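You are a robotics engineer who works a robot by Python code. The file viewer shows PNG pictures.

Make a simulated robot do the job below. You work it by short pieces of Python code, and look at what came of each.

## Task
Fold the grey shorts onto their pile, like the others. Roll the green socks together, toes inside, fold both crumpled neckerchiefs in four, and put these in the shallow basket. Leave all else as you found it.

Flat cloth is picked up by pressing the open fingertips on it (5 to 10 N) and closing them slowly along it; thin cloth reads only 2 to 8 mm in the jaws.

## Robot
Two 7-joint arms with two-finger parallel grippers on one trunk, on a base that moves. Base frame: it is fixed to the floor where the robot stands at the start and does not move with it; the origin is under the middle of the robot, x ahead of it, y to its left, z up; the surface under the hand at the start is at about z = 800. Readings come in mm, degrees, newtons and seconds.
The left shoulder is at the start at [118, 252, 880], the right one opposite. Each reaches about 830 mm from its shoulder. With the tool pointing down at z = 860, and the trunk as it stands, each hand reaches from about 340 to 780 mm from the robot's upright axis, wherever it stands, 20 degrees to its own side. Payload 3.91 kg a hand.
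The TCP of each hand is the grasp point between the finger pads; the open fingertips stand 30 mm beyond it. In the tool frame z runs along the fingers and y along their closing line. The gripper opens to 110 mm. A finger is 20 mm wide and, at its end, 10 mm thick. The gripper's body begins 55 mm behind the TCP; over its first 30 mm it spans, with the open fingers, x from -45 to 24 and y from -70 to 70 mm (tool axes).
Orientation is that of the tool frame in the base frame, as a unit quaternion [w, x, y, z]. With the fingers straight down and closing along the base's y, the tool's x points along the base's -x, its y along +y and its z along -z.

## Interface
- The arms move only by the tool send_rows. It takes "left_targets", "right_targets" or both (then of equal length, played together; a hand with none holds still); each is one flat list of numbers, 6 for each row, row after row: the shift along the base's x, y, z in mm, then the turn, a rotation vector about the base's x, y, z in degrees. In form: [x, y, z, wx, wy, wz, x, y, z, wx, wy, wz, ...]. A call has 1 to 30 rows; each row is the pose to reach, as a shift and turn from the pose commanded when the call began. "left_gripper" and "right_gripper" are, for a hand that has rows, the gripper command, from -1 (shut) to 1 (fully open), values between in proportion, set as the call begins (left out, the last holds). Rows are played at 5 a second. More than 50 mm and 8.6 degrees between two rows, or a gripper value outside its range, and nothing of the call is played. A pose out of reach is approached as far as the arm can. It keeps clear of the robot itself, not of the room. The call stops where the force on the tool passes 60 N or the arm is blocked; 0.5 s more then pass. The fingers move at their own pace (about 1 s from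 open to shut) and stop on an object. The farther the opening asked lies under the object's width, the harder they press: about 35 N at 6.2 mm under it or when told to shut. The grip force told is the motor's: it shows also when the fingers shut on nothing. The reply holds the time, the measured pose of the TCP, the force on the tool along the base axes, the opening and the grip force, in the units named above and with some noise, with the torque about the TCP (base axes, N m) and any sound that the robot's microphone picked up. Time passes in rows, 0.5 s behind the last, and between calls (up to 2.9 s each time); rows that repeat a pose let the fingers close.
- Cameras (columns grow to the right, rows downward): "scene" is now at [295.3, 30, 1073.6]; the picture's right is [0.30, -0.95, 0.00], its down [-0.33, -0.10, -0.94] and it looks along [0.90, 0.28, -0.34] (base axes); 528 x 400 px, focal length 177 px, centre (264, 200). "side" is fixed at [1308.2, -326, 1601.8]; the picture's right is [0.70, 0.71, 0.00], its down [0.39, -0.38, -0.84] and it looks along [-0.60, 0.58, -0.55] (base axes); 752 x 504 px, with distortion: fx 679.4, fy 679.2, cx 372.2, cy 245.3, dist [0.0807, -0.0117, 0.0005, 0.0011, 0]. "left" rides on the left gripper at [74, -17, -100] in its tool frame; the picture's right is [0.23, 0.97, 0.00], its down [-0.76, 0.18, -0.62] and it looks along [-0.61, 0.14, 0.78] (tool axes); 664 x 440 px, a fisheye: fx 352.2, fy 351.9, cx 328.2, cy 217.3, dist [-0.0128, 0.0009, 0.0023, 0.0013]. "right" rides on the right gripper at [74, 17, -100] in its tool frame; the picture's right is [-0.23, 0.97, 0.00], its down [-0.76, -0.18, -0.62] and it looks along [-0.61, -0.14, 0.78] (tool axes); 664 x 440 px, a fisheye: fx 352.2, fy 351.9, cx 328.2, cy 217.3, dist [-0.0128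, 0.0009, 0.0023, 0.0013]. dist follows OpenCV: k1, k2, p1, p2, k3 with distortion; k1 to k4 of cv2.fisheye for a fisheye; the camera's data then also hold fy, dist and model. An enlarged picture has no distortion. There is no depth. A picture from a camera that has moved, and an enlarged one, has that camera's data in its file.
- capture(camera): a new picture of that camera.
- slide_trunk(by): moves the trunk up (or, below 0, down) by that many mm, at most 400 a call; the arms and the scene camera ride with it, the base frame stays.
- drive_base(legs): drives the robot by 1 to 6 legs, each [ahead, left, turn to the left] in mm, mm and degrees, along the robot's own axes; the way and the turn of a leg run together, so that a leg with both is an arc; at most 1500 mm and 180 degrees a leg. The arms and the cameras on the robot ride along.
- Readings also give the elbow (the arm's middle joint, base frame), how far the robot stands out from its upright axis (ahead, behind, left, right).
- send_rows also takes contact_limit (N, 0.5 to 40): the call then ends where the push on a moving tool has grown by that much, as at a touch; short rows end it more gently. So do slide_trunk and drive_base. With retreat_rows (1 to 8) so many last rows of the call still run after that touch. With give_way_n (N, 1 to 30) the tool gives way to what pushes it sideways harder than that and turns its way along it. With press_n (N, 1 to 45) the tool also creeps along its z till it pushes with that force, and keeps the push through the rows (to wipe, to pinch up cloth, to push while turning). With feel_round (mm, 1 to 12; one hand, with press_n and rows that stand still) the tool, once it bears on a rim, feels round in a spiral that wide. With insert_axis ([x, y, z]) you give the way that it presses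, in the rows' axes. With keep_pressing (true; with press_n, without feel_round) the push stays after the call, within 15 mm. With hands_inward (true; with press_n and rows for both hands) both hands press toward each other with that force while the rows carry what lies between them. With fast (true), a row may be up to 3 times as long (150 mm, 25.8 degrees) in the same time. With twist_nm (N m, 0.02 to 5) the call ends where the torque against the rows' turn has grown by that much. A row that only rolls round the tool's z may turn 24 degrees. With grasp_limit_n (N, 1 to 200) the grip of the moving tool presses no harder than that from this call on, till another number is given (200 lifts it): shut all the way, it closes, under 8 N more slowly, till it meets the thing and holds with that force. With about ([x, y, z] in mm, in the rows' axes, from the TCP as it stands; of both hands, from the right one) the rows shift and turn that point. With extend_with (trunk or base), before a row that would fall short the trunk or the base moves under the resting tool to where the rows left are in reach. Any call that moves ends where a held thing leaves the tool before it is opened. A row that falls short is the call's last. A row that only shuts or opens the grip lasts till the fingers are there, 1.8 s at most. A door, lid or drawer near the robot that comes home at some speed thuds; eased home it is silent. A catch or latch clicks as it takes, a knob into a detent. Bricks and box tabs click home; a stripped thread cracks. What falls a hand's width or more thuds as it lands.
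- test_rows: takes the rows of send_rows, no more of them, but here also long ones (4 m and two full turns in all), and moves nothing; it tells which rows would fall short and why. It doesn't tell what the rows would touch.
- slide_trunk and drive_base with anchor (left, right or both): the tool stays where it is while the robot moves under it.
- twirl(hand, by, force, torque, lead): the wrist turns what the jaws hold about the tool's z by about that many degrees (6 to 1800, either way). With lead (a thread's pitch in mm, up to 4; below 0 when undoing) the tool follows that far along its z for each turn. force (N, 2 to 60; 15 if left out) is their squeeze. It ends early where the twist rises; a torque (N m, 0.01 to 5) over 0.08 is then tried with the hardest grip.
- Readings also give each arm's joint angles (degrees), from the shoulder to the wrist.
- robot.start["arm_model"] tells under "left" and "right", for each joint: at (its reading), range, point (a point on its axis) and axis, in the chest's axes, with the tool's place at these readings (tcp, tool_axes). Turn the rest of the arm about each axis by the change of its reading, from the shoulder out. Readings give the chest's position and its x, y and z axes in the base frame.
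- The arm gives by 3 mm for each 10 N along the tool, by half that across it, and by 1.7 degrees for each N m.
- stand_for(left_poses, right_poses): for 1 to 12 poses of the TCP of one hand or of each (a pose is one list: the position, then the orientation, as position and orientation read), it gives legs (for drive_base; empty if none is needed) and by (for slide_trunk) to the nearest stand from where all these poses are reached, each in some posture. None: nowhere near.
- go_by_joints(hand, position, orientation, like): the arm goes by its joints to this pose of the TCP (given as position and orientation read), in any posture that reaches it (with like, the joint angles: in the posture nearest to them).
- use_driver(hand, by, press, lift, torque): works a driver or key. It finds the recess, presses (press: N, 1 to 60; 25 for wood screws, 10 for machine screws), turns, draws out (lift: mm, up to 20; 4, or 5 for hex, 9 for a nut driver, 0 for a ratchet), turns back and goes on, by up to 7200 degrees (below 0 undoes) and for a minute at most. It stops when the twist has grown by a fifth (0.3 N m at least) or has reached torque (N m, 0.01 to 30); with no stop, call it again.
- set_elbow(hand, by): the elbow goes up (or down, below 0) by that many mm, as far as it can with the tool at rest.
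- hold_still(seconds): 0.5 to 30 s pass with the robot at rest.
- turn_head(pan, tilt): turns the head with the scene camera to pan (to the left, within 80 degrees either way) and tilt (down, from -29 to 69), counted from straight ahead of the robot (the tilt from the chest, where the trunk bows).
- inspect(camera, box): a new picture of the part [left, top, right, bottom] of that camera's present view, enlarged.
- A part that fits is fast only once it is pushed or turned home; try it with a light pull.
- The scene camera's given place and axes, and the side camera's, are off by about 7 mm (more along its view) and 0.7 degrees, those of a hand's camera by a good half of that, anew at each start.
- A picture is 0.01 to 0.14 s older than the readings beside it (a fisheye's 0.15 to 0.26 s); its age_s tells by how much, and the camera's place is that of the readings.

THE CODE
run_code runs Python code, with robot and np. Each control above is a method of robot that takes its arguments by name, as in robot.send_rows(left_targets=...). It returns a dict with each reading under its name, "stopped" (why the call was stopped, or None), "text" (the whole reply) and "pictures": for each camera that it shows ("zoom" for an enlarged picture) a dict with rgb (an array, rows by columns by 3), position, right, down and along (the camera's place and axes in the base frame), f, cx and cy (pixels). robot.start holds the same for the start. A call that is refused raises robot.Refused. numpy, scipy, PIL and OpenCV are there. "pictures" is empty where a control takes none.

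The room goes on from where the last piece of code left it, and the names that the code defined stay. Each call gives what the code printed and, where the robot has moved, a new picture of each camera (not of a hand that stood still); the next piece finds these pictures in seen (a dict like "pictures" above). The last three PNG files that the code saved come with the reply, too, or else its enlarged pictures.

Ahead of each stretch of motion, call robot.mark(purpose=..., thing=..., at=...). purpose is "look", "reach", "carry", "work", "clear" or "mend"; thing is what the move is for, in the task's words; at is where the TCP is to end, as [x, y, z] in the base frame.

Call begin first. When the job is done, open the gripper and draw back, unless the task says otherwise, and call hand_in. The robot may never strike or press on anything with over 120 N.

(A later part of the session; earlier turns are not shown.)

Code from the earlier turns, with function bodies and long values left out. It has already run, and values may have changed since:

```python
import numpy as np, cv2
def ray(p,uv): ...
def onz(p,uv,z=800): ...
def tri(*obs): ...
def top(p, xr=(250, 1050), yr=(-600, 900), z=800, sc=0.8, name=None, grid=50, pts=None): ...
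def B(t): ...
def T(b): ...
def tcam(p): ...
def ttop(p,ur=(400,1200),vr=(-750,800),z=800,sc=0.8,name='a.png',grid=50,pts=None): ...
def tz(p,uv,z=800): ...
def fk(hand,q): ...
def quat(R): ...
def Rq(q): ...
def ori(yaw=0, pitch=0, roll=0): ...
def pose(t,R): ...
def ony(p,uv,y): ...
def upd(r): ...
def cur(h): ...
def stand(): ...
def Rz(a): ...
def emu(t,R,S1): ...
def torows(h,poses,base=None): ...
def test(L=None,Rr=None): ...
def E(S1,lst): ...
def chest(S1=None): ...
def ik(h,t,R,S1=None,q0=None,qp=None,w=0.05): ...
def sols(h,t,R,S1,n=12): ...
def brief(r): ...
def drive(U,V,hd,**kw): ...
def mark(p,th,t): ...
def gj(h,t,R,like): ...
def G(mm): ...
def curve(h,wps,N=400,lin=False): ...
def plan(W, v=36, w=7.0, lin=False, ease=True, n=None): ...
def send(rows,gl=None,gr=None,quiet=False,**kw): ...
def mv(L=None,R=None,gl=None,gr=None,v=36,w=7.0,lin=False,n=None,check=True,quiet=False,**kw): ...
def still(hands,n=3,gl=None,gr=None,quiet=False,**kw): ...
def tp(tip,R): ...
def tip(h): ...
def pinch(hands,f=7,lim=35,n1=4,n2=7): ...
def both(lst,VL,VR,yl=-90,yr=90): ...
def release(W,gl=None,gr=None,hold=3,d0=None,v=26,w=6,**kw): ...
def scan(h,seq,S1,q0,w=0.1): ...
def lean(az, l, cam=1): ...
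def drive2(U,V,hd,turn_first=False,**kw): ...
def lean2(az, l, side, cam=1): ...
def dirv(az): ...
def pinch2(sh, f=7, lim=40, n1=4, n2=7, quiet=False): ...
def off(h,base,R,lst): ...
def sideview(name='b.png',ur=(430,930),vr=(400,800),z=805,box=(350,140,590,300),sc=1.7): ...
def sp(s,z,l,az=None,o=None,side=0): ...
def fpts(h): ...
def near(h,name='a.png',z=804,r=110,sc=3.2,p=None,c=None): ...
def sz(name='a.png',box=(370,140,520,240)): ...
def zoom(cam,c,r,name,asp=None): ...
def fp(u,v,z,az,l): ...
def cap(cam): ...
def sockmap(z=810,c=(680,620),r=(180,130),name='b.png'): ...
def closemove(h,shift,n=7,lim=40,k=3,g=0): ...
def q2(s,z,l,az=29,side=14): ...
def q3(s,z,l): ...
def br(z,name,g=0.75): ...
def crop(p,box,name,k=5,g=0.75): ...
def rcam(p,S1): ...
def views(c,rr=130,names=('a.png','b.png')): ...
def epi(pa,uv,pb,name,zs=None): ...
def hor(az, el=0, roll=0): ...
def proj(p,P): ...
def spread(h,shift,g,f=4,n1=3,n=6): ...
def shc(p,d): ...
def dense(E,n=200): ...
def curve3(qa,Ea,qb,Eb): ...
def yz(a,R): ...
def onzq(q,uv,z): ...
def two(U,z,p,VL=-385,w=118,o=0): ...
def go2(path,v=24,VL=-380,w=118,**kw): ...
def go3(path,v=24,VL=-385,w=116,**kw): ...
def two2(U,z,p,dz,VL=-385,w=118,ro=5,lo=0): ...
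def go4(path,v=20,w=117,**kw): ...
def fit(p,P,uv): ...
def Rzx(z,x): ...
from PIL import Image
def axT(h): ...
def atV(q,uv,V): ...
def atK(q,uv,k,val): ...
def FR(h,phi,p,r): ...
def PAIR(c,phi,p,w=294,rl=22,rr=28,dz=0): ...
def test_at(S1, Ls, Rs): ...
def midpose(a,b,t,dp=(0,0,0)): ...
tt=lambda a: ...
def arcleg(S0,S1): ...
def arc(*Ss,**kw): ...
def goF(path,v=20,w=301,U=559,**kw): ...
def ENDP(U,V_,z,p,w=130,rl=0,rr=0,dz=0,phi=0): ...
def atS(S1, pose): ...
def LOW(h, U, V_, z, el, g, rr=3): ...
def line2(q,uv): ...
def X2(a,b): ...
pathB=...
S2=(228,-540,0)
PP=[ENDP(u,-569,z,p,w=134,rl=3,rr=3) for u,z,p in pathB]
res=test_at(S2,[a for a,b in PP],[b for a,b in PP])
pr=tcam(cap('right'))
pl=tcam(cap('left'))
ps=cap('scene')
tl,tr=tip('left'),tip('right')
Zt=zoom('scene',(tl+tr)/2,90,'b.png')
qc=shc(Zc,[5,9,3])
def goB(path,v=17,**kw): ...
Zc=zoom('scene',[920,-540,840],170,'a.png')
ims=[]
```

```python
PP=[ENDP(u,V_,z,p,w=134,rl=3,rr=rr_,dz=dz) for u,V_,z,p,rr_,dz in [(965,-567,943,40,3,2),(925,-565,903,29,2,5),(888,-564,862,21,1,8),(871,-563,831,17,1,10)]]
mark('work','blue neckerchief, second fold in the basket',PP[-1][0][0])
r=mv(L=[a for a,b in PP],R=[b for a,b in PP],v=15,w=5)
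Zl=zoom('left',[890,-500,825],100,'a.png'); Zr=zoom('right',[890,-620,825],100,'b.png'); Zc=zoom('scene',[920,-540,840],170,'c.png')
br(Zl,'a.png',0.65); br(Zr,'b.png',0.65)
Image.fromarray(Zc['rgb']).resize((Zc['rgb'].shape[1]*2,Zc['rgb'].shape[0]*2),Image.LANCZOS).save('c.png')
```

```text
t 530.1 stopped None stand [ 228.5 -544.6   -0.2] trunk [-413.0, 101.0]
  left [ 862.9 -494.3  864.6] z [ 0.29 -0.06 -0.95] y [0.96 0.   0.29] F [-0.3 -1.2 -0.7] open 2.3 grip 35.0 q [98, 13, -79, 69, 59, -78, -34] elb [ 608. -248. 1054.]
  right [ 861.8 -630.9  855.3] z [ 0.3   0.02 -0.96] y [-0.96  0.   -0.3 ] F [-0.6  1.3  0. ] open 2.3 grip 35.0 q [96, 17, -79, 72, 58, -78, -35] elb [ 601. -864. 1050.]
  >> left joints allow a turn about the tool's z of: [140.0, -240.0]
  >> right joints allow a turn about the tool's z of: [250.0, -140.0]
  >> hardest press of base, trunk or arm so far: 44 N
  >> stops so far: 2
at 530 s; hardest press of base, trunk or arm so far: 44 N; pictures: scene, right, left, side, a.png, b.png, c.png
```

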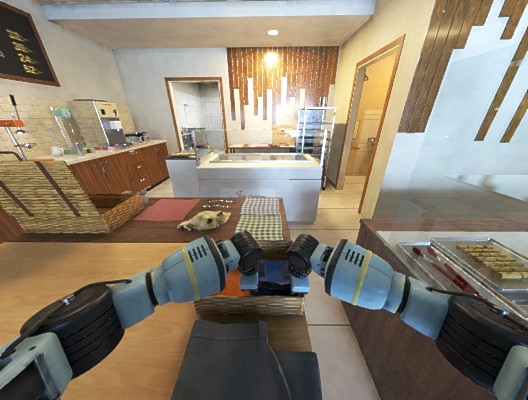

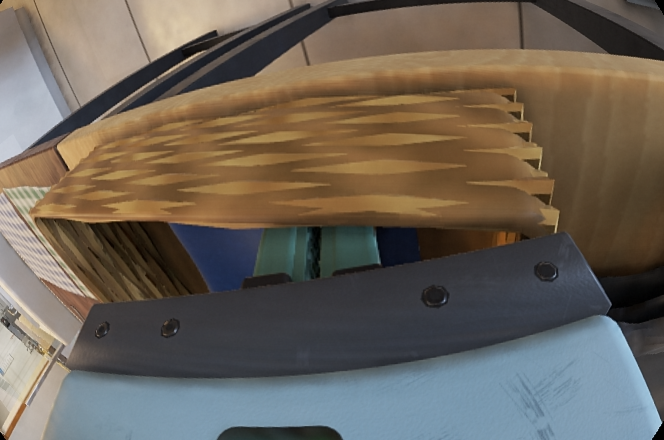

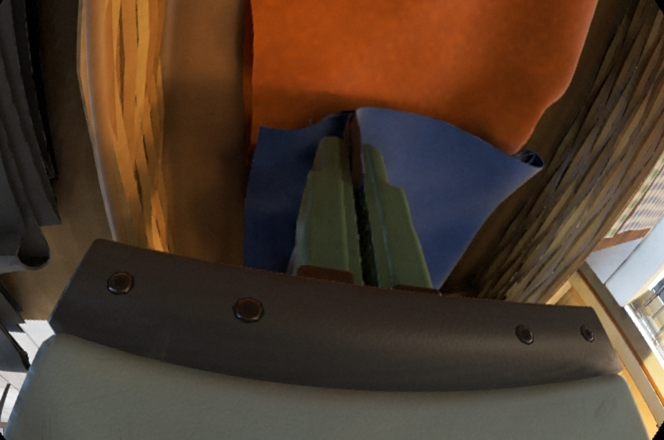

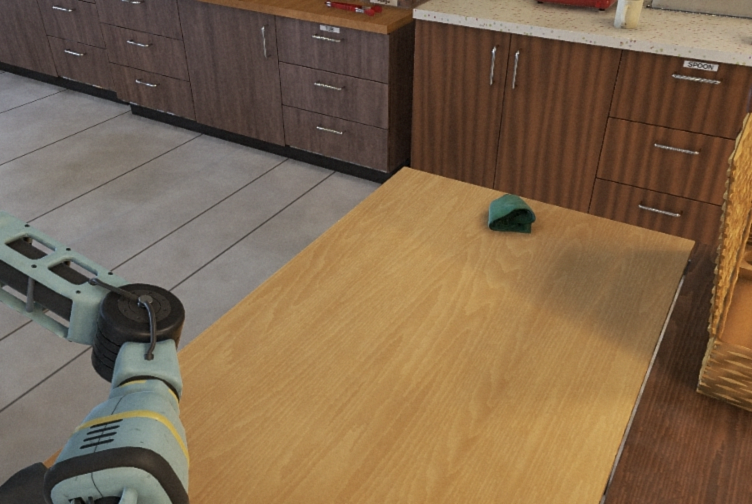

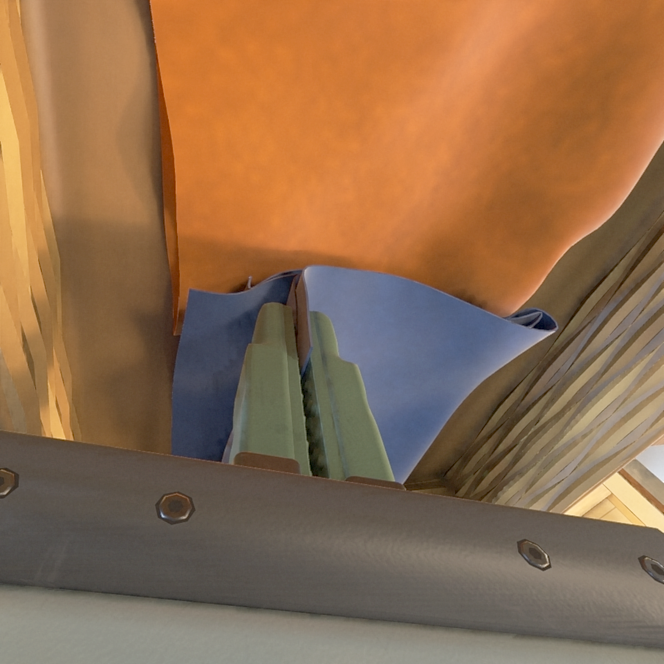

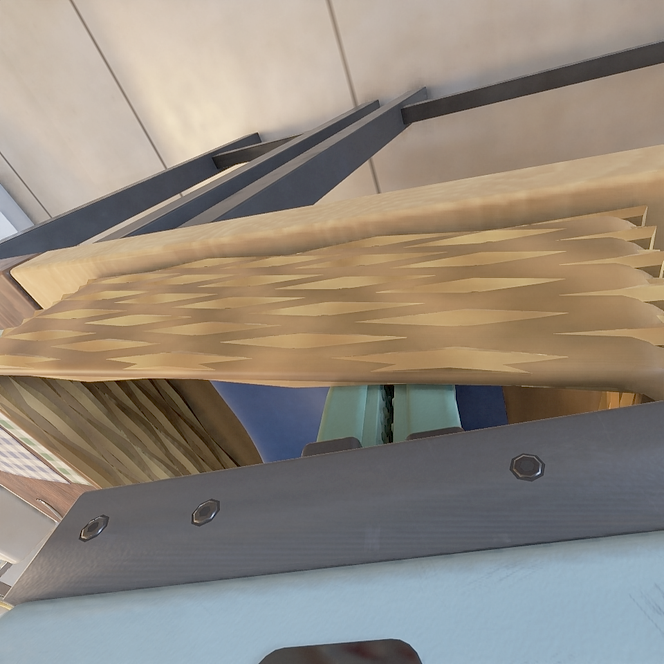

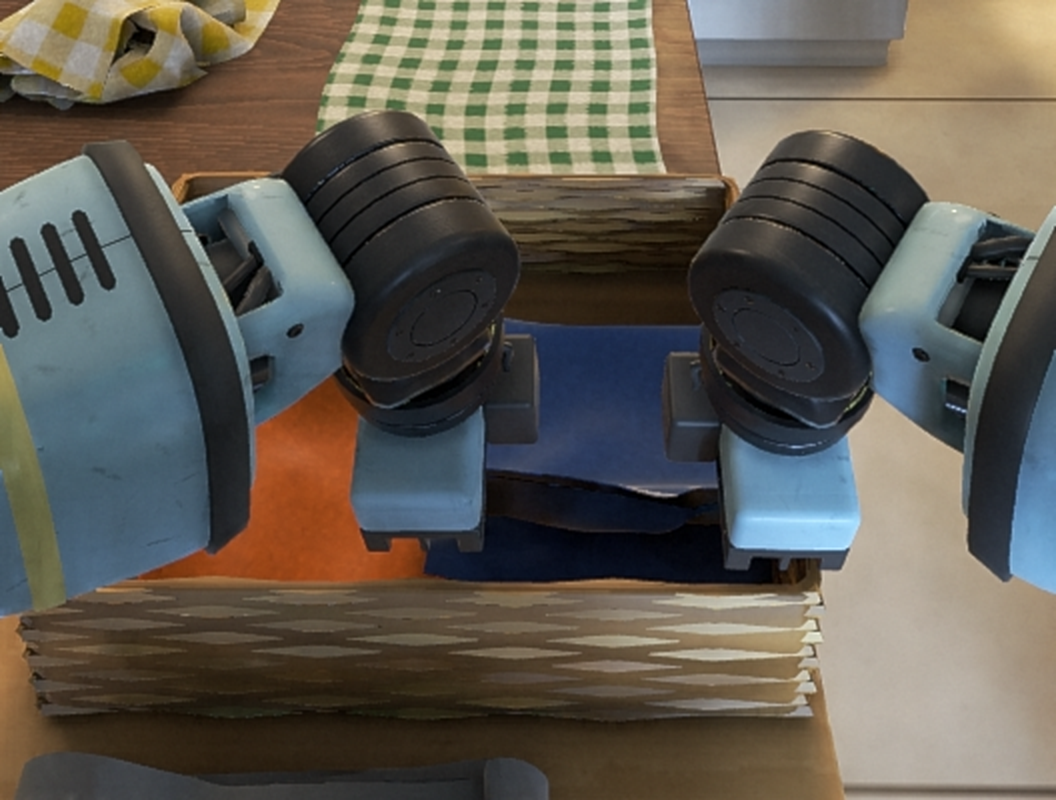

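```python
pl_,RL_=cur('left'); pr_,RR_=cur('right')
Lup=tp([830,-400,1010],FR('left',0,20,5)); Rup=tp([800,-690,1010],FR('right',0,25,5))
mark('clear','blue neckerchief',Lup[0])
r=release({'left':[(pl_+[-7,0,16],RL_),(pl_+[-20,0,42],RL_),(pl_+[-28,10,90],RL_),Lup],'right':[(pr_+[-7,0,16],RR_),(pr_+[-20,0,42],RR_),(pr_+[-28,-3,90],RR_),Rup]},gl=20,gr=20,hold=3,v=20)
Zc=zoom('scene',[920,-520,830],150,'c.png')
Image.fromarray(Zc['rgb']).resize((Zc['rgb'].shape[1]*2,Zc['rgb'].shape[0]*2),Image.LANCZOS).save('c.png')
ims=[]
for q_ in (cap('left'),cap('right')):
    ttop(q_,ur=(780,1080),vr=(-680,-300),z=814,sc=2,name='t.png',grid=20)
    ims.append(np.array(Image.open('t.png').convert('RGB')))
Image.fromarray(np.hstack(ims)).save('b.png')
Zl=zoom('left',[920,-560,820],130,'a.png'); br(Zl,'a.png',0.65)
```

```text
t 534.0 stopped None stand [ 228.5 -544.6   -0.2] trunk [-413.0, 101.0]
  left [ 819.4 -396.4 1038.4] z [ 0.34 -0.09 -0.93] y [ 0.94 -0.    0.35] F [-0.5 -0.2 -0.3] open 20.1 grip 0.1 q [108, 32, -69, 95, 70, -93, -32] elb [ 585. -137. 1126.]
  right [ 787.3 -692.6 1037.1] z [ 0.42  0.09 -0.9 ] y [-0.91  0.   -0.42] F [-0.5  0.2 -0.7] open 20.1 grip 0.0 q [107, 37, -69, 107, 67, -92, -26] elb [ 571. -972. 1120.]
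  >> left joints allow a turn about the tool's z of: [140.0, -220.0]
  >> right joints allow a turn about the tool's z of: [210.0, -150.0]
  >> hardest press of base, trunk or arm so far: 44 N
  >> stops so far: 2
at 534 s; hardest press of base, trunk or arm so far: 44 N; pictures: scene, right, left, side, t.png, b.png, a.png
```

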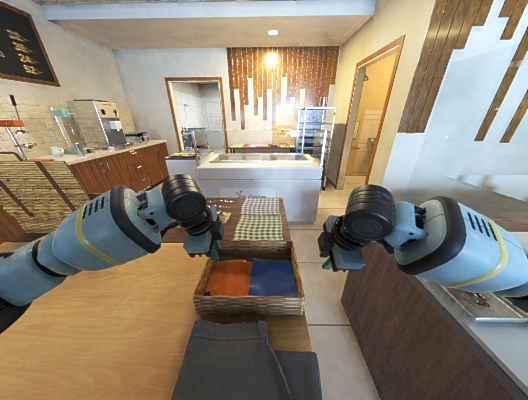

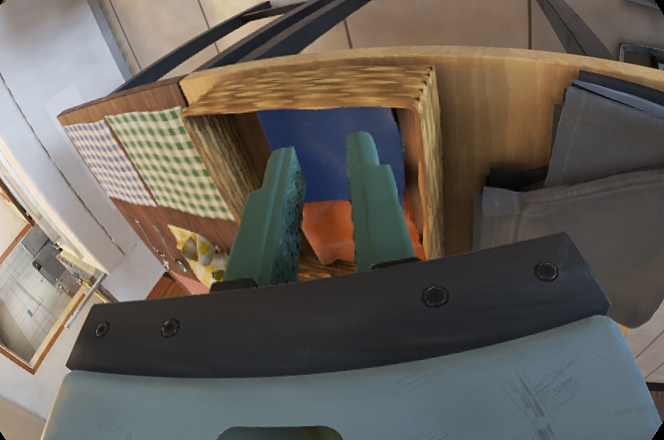

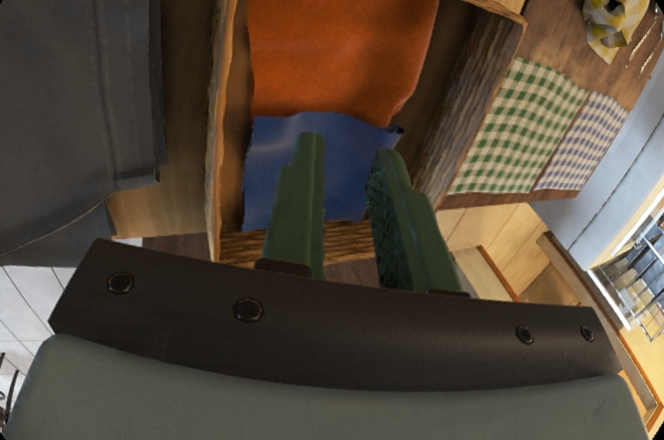

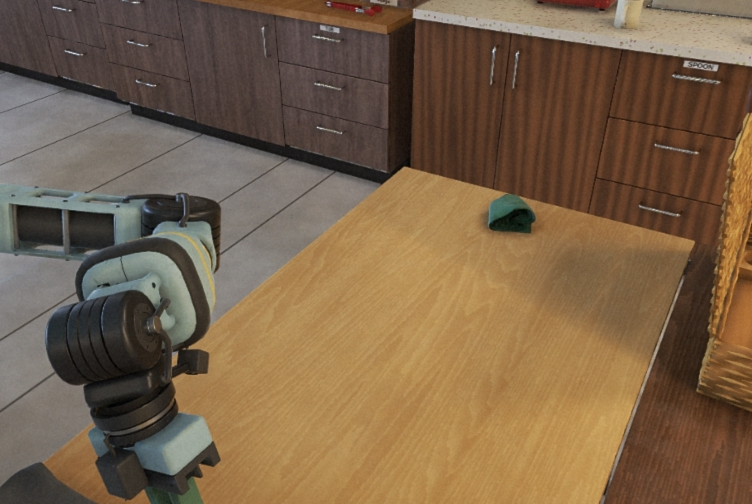

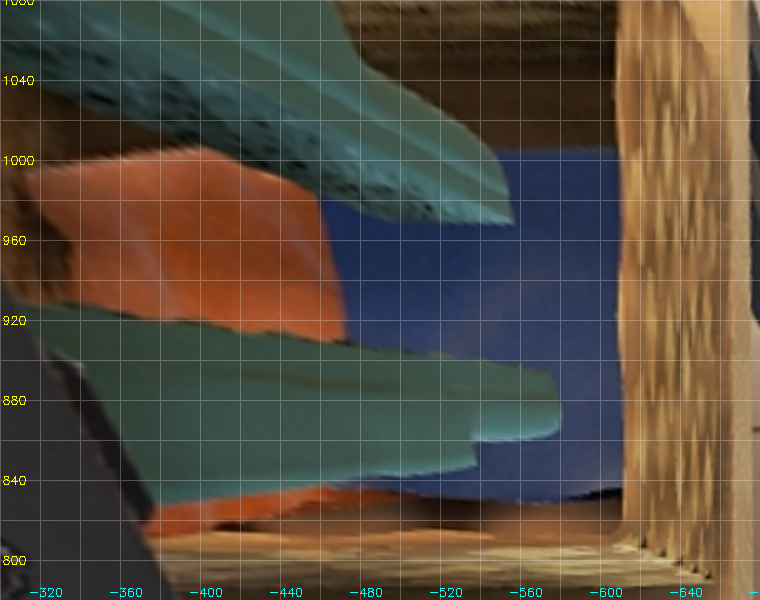

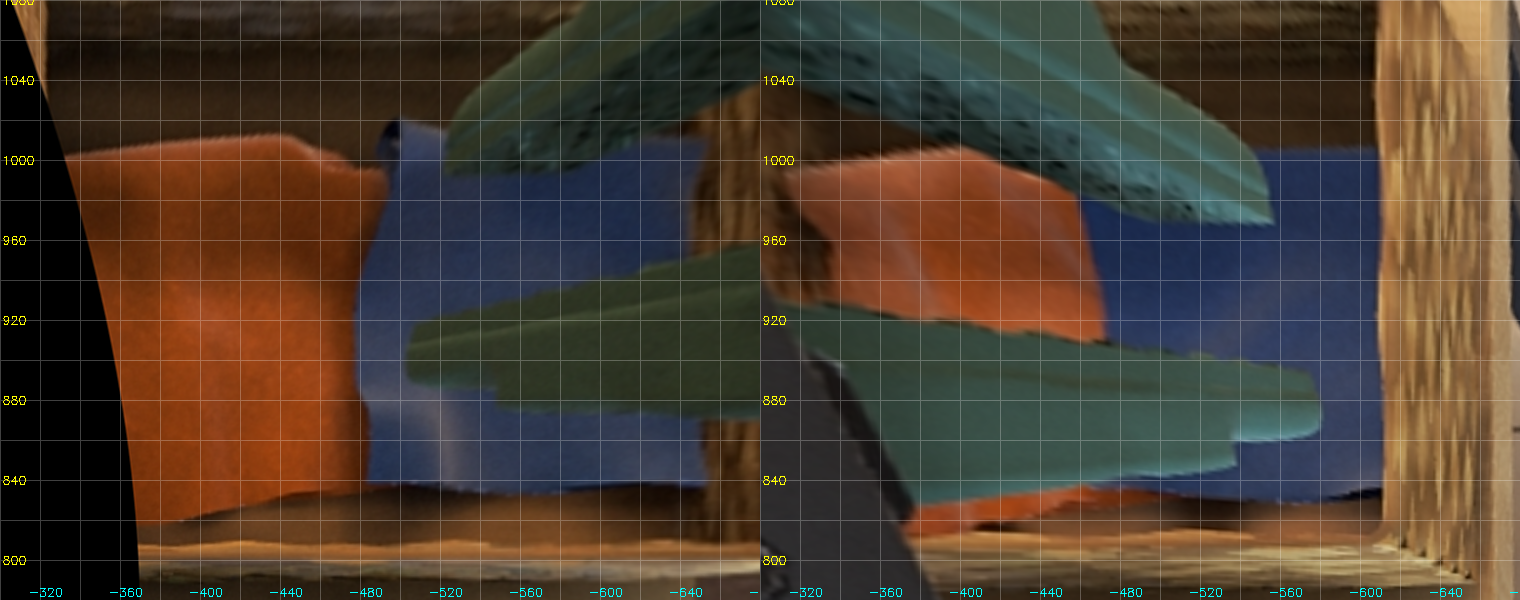

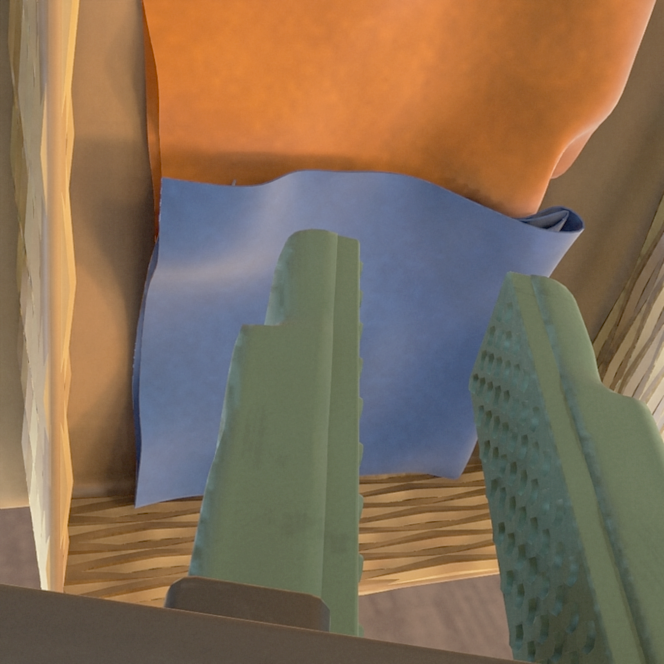

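```python
mark('reach','green socks, rolled',[820,420,1038])
r=arc((228,290,0))
Zs=zoom('side',[775,640,820],110,'a.png'); Zc=zoom('scene',[775,640,820],110,'b.png'); Zl=zoom('left',[775,640,820],110,'c.png')
br(Zs,'a.png',0.6); br(Zc,'b.png',0.6); br(Zl,'c.png',0.6)
```

```text
[[-2.0, 835.0, 0.0]]
t 541.6 stopped None stand [220.8 288.1   0.8] trunk [-414.0, 101.0]
  left [ 811.   440.5 1038.1] z [ 0.35 -0.08 -0.93] y [0.94 0.01 0.35] F [-0.4  0.  -0.3] open 20.1 grip 0.1 q [108, 32, -69, 95, 70, -93, -32] elb [ 574.  698. 1126.]
  right [ 783.2  144.6 1036.9] z [ 0.42  0.09 -0.9 ] y [-0.91 -0.01 -0.42] F [-0.6 -0.3 -0.4] open 20.1 grip 0.0 q [107, 36, -69, 107, 67, -92, -26] elb [ 571. -137. 1120.]
  >> hardest press of base, trunk or arm so far: 44 N
  >> stops so far: 2
Traceback (most recent call last):
  File "code226", line 4, in <module>
    Zs=zoom('side',[775,640,820],110,'a.png'); Zc=zoom('scene',[775,640,820],110,'b.png'); Zl=zoom('left',[775,640,820],110,'c.png')
                                                                                              ~~~~^^^^^^^^^^^^^^^^^^^^^^^^^^^^^^^^^^
  File "code48", line 7, in zoom
    z=robot.inspect(camera=cam,box=box)['pictures']['zoom']
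      ~~~~~~~~~~~~~^^^^^^^^^^^^^^^^^^^^
Refused: -76 is not a number from 0 to 440
at 542 s; hardest press of base, trunk or arm so far: 44 N; pictures: scene, right, left, side, a.png, b.png
```

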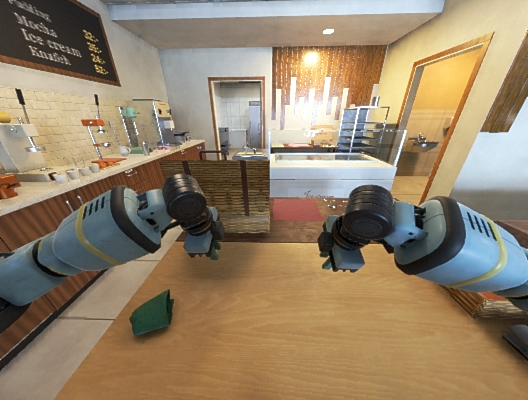

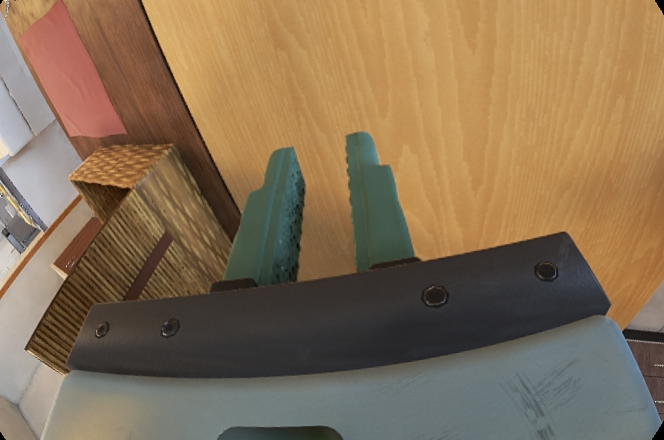

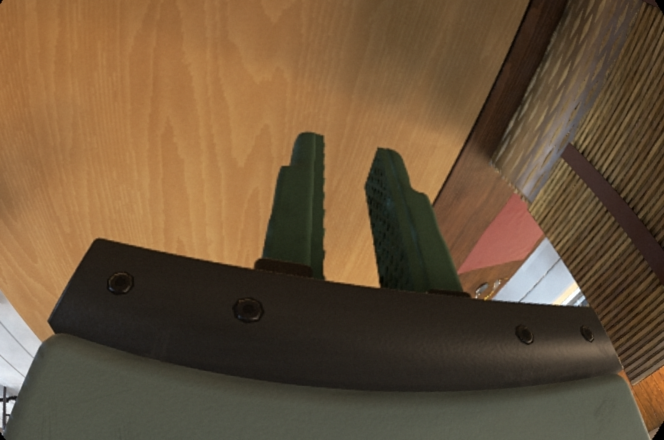

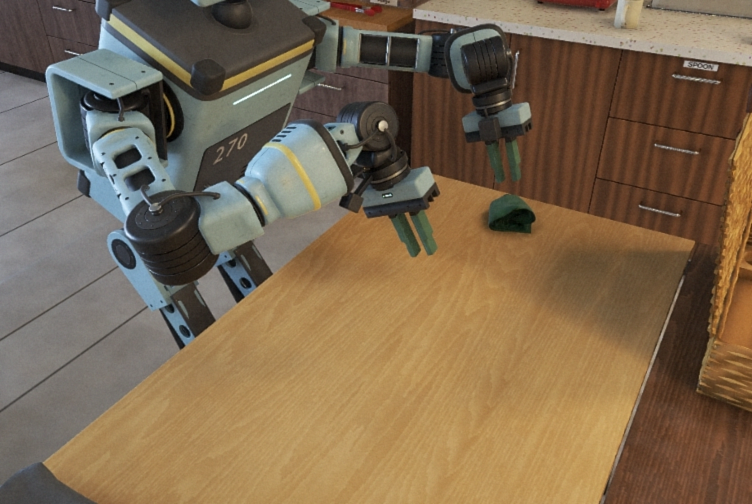

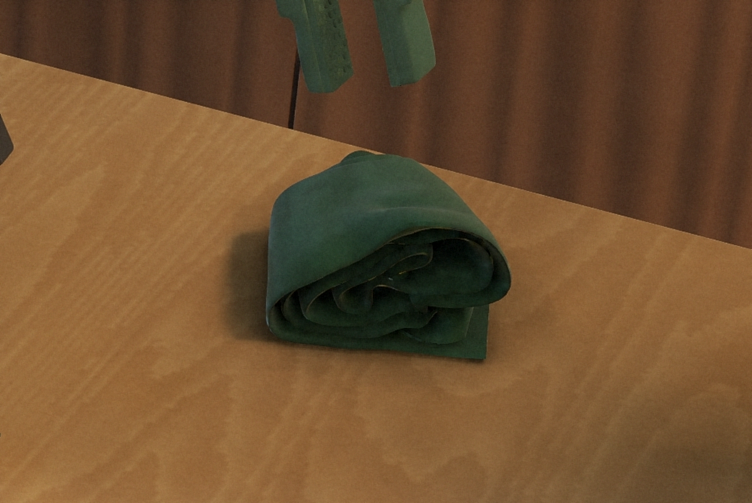

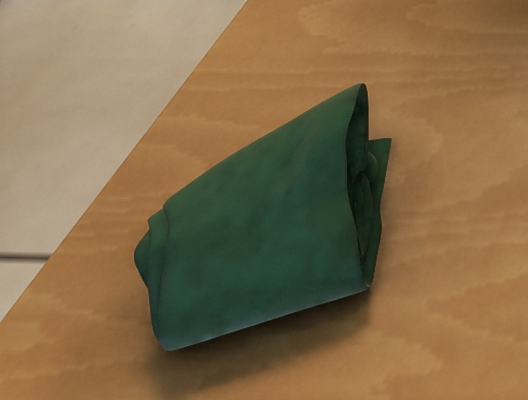

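```python
qs=tcam(Zs); qc=shc(Zc,[4,8,3])
tl=tip('left'); print(tl,proj(qs,tl))
qs=fit(Zs,tl,(370,84))
print('tail corner',tri((qs,(486,358)),(qc,(391,139))))
print('front top',tri((qs,(511,275)),(qc,(365,85))))
print('rear right',tri((qs,(268,325)),(qc,(368,288))))
for nm,uv,zs in [('rear left',(165,350),(810,820)),('left',(135,255),(815,825,835)),('left top',(163,205),(825,835,845)),('front mid',(260,137),(830,840,850))]:
    print(nm,[np.round(atK(qc,uv,2,z_)).tolist() for z_ in zs])
for nm,uv,zs in [('far top',(355,152),(825,835,845)),('far rear',(275,205),(815,825,835)),('top near',(425,228),(850,860,870))]:
    print(nm,[np.round(atK(qs,uv,2,z_)).tolist() for z_ in zs])
ims=[]
for q_ in (Zs,Zc):
    ttop(q_,ur=(680,880),vr=(540,760),z=825,sc=3,name='t.png',grid=20)
    ims.append(np.array(Image.open('t.png').convert('RGB')))
Image.fromarray((255*(np.hstack(ims)/255.)**0.65).astype('uint8')).save('b.png')
```

```text
[ 821.40336081  438.02542728 1010.053814  ] [[356.08819587  76.54725179]]
shift [-5.2 -0.7  1.9]
tail corner (array([830.3, 609.6, 804.8]), [0.1, 0.1])
front top (array([834.2, 617.6, 843.6]), [1.4, 1.4])
rear right (array([744.8, 578.6, 810.7]), [0.0, 0.0])
rear left [[715.0, 663.0, 810.0], [710.0, 656.0, 820.0]]
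left [[756.0, 706.0, 815.0], [750.0, 698.0, 825.0], [744.0, 691.0, 835.0]]
left top [[776.0, 701.0, 825.0], [769.0, 694.0, 835.0], [763.0, 686.0, 845.0]]
front mid [[812.0, 670.0, 830.0], [805.0, 663.0, 840.0], [798.0, 656.0, 850.0]]
far top [[729.0, 714.0, 825.0], [735.0, 696.0, 835.0], [741.0, 679.0, 845.0]]
far rear [[711.0, 668.0, 815.0], [717.0, 651.0, 825.0], [723.0, 634.0, 835.0]]
top near [[793.0, 623.0, 850.0], [798.0, 606.0, 860.0], [803.0, 589.0, 870.0]]
at 542 s; hardest press of base, trunk or arm so far: 44 N; pictures: t.png, b.png
```

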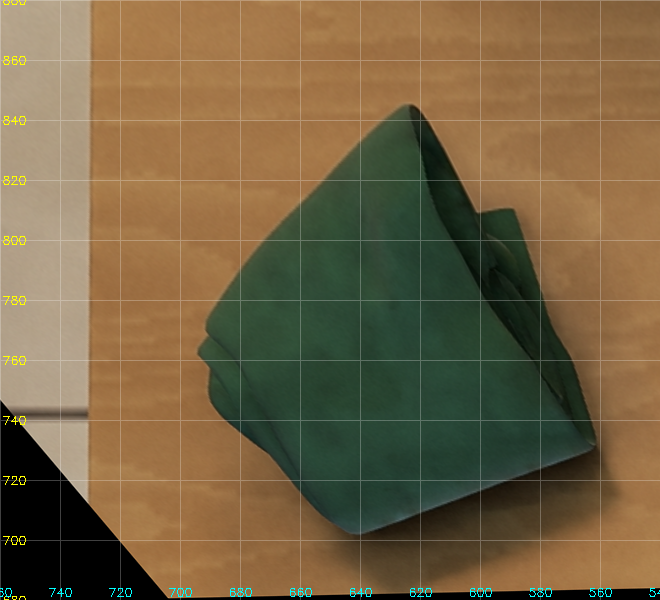

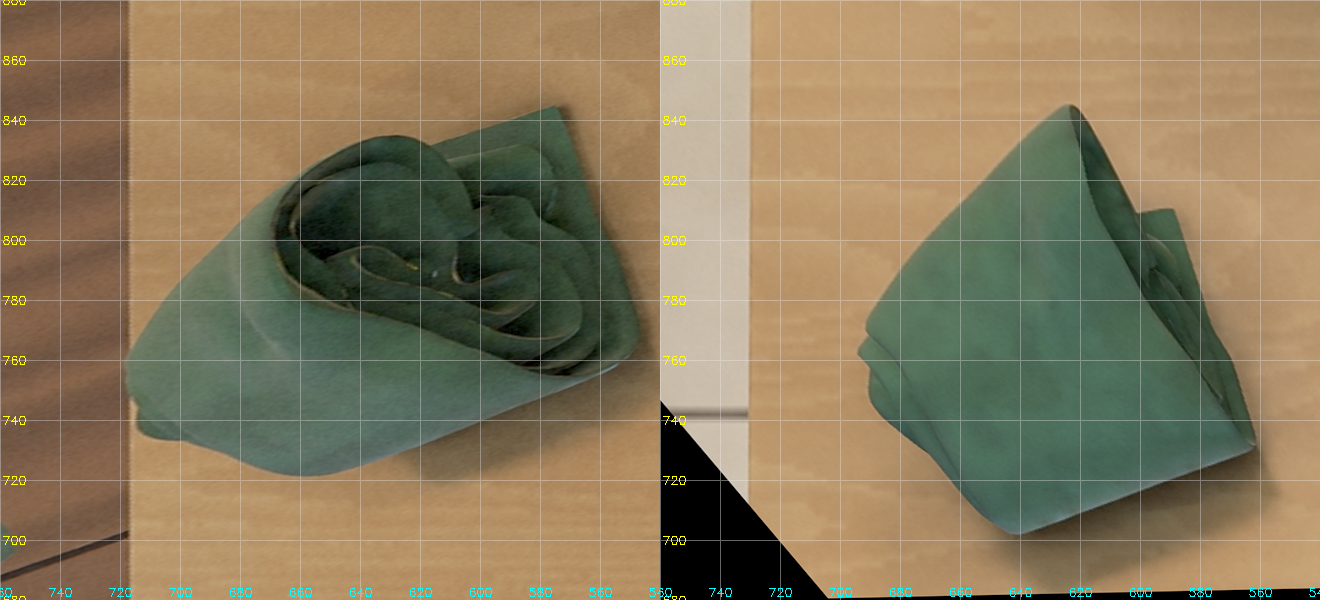

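```python
RS=FR('left',22,0,0)
Rrest=tp([640,10,1040],FR('right',0,30,5))
mark('reach','green socks, rolled',[772,636,915])
r=mv(L=[tp([785,590,960],FR('left',16,6,1)),tp([772,636,885],RS)],R=[midpose(cur('right'),Rrest,0.65),Rrest],gl=110,v=30)
Zl=zoom('left',[772,636,825],85,'a.png'); br(Zl,'a.png',0.6)
Zs=zoom('side',[775,640,840],110,'b.png'); br(Zs,'b.png',0.6)
ttop(cap('left'),ur=(680,880),vr=(540,760),z=806,sc=3,name='c.png',grid=20)
```

```text
t 544.3 stopped None stand [220.7 288.2   0.8] trunk [-414.0, 101.0]
  left [772.  637.2 914.8] z [ 0. -0. -1.] y [0.93 0.37 0.  ] F [-0.3 -0.   0.1] open 109.9 grip 0.2 q [96, 51, -70, 88, 78, -94, -35] elb [ 500.  782. 1086.]
  right [ 624.7    7.8 1066.1] z [ 0.5   0.09 -0.86] y [-0.87 -0.   -0.5 ] F [-0.5  0.1 -0.5] open 20.1 grip 0.1 q [102, 74, -56, 143, 79, -89, -24] elb [ 405. -277. 1142.]
  >> left joints allow a turn about the tool's z of: [130.0, -210.0]
  >> right joints allow a turn about the tool's z of: [190.0, -140.0]
  >> hardest press of base, trunk or arm so far: 44 N
  >> stops so far: 2
at 544 s; hardest press of base, trunk or arm so far: 44 N; pictures: scene, right, left, side, a.png, b.png, c.png
```

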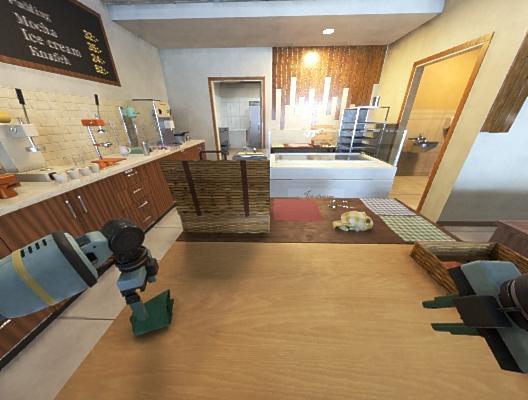

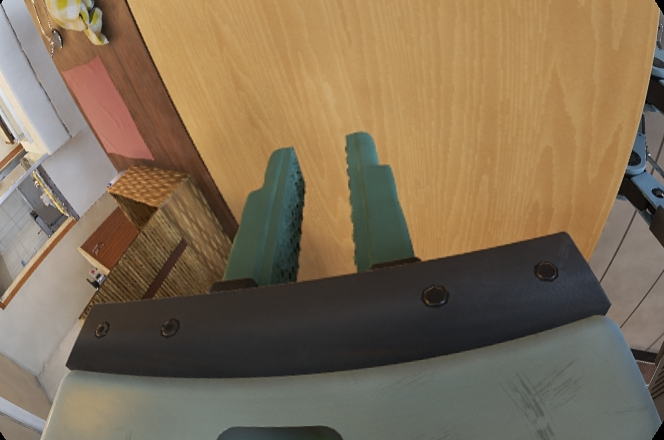

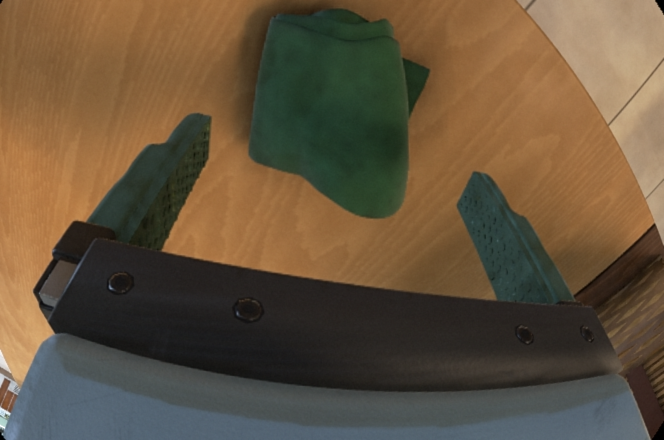

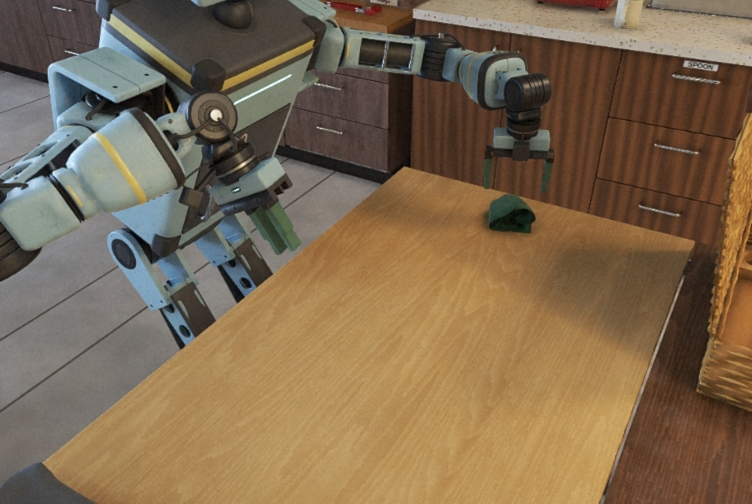

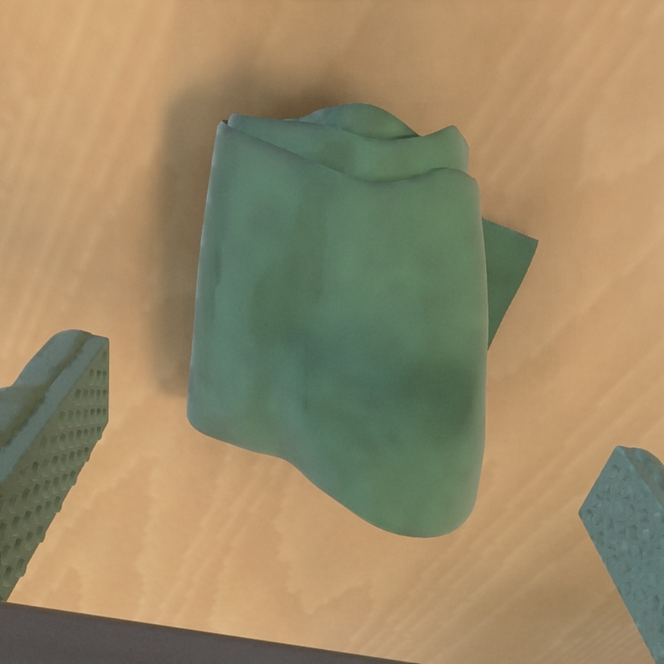

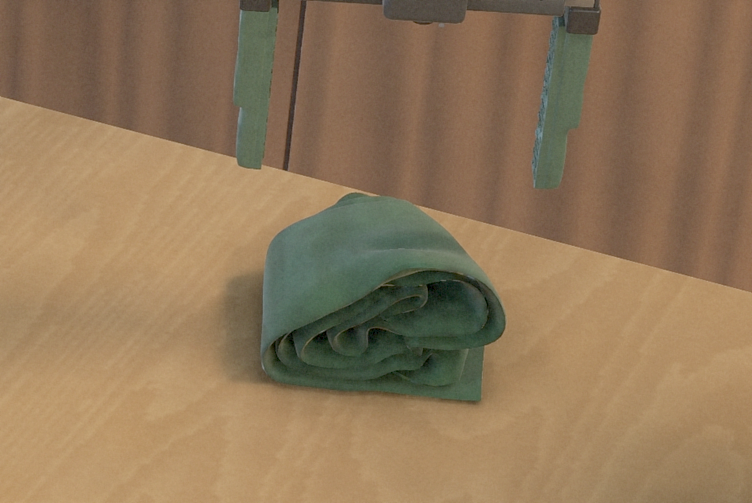

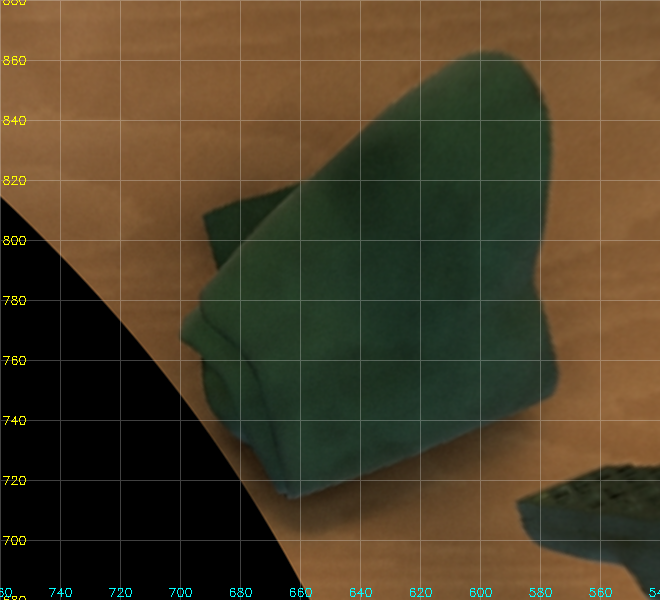

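```python
mark('reach','green socks, rolled',[772,642,841])
r=mv(L=[tp([772,641,850],RS),tp([772,642,811],RS)],v=18,quiet=True)
r=still(['left'],n=6,gl=45,grasp_limit_n=7)
Zl=zoom('left',[772,640,830],75,'a.png'); br(Zl,'a.png',0.6)
Zs=zoom('side',[775,640,840],110,'b.png'); br(Zs,'b.png',0.6)
```

```text
t 552.0 stopped None stand [220.7 288.2   0.8] trunk [-414.0, 101.0]
  left [771.1 641.3 841.2] z [-0. -0. -1.] y [ 0.93  0.38 -0.  ] F [-0.7  0.1  0.7] open 45.5 grip 1.6 q [90, 50, -73, 84, 75, -86, -36] elb [ 496.  777. 1060.]
  right [ 624.8    7.7 1066. ] z [ 0.5   0.09 -0.86] y [-0.87  0.   -0.5 ] F [-0.5  0.1 -0.5] open 20.1 grip 0.1 q [102, 74, -57, 143, 79, -89, -24] elb [ 405. -277. 1143.]
  >> left joints allow a turn about the tool's z of: [130.0, -210.0]
  >> hardest press of base, trunk or arm so far: 44 N
  >> stops so far: 2
at 553 s; hardest press of base, trunk or arm so far: 44 N; pictures: scene, left, side, a.png, b.png
```

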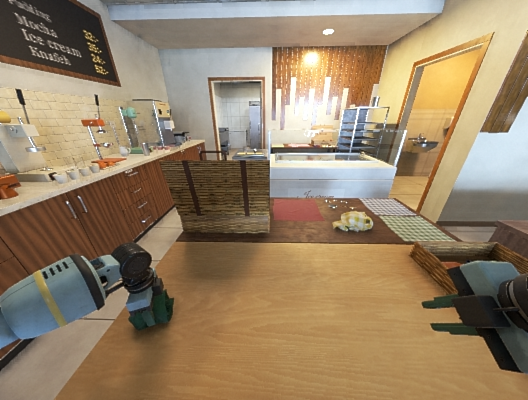

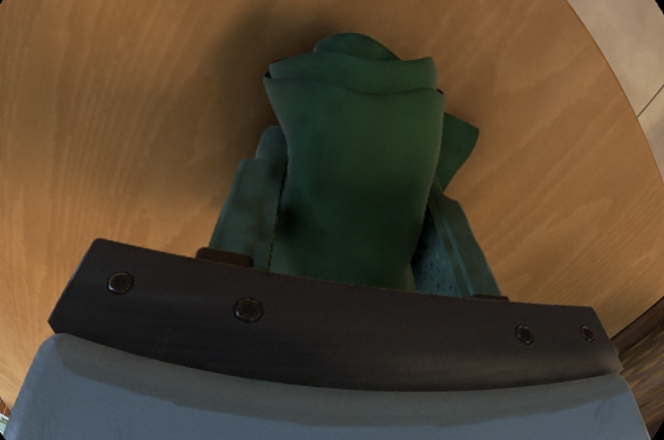

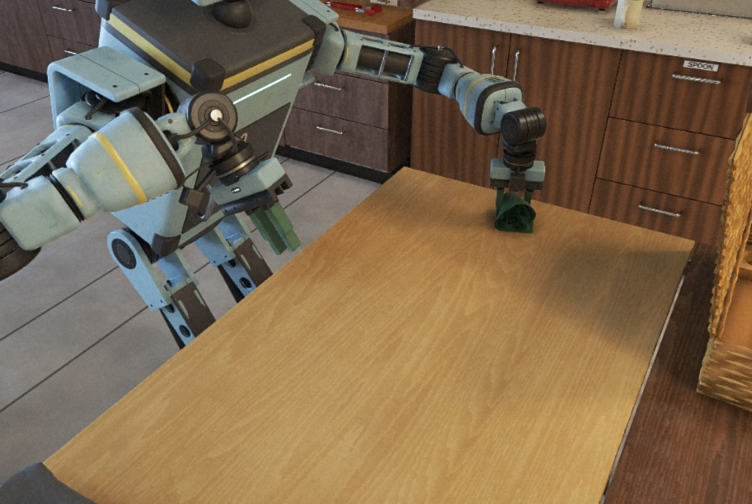

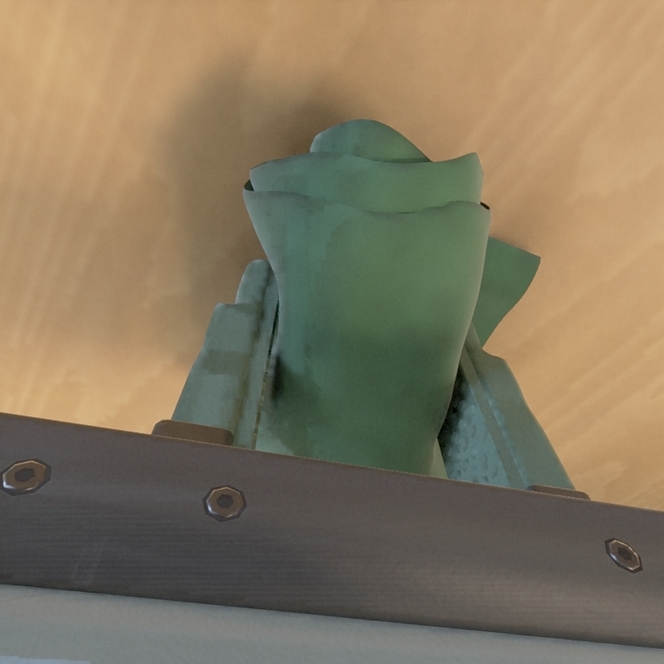

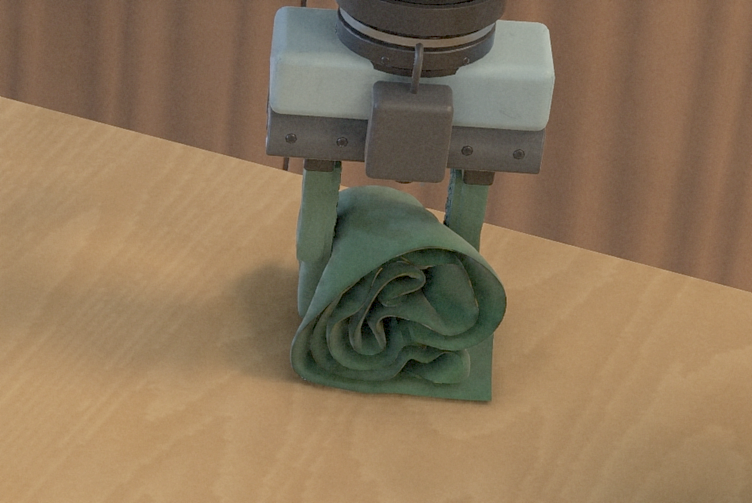

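```python
mark('carry','green socks, to the basket',[790,540,1050])
pl_,RL_=cur('left')
r=release({'left':[(pl_+[0,0,25],RL_),(pl_+[3,-15,110],RL_),tp([790,540,1020],RS)]},gl=39,hold=3,v=18)
tl=tip('left')
Zl=zoom('left',tl,80,'a.png'); br(Zl,'a.png',0.6)
Zs=zoom('side',tl+[0,0,-10],120,'b.png'); br(Zs,'b.png',0.6)
Zr=zoom('scene',tl+[0,0,-10],110,'c.png'); br(Zr,'c.png',0.6)
```

```text
t 557.3 stopped None stand [220.7 288.2   0.8] trunk [-414.0, 101.0]
  left [ 790.6  540.3 1050.3] z [-0.    0.01 -1.  ] y [ 0.93  0.37 -0.  ] F [-0.5  0.  -0.2] open 38.9 grip 0.3 q [116, 38, -76, 83, 89, -105, -24] elb [ 558.  725. 1163.]
  right [ 624.9    7.7 1065.9] z [ 0.5   0.09 -0.86] y [-0.87  0.   -0.5 ] F [-0.6 -0.2 -0.4] open 20.1 grip 0.2 q [104, 75, -58, 143, 79, -89, -24] elb [ 404. -277. 1145.]
  >> left joints allow a turn about the tool's z of: [140.0, -190.0]
  >> hardest press of base, trunk or arm so far: 44 N
  >> stops so far: 2
at 557 s; hardest press of base, trunk or arm so far: 44 N; pictures: scene, left, side, a.png, b.png, c.png
```

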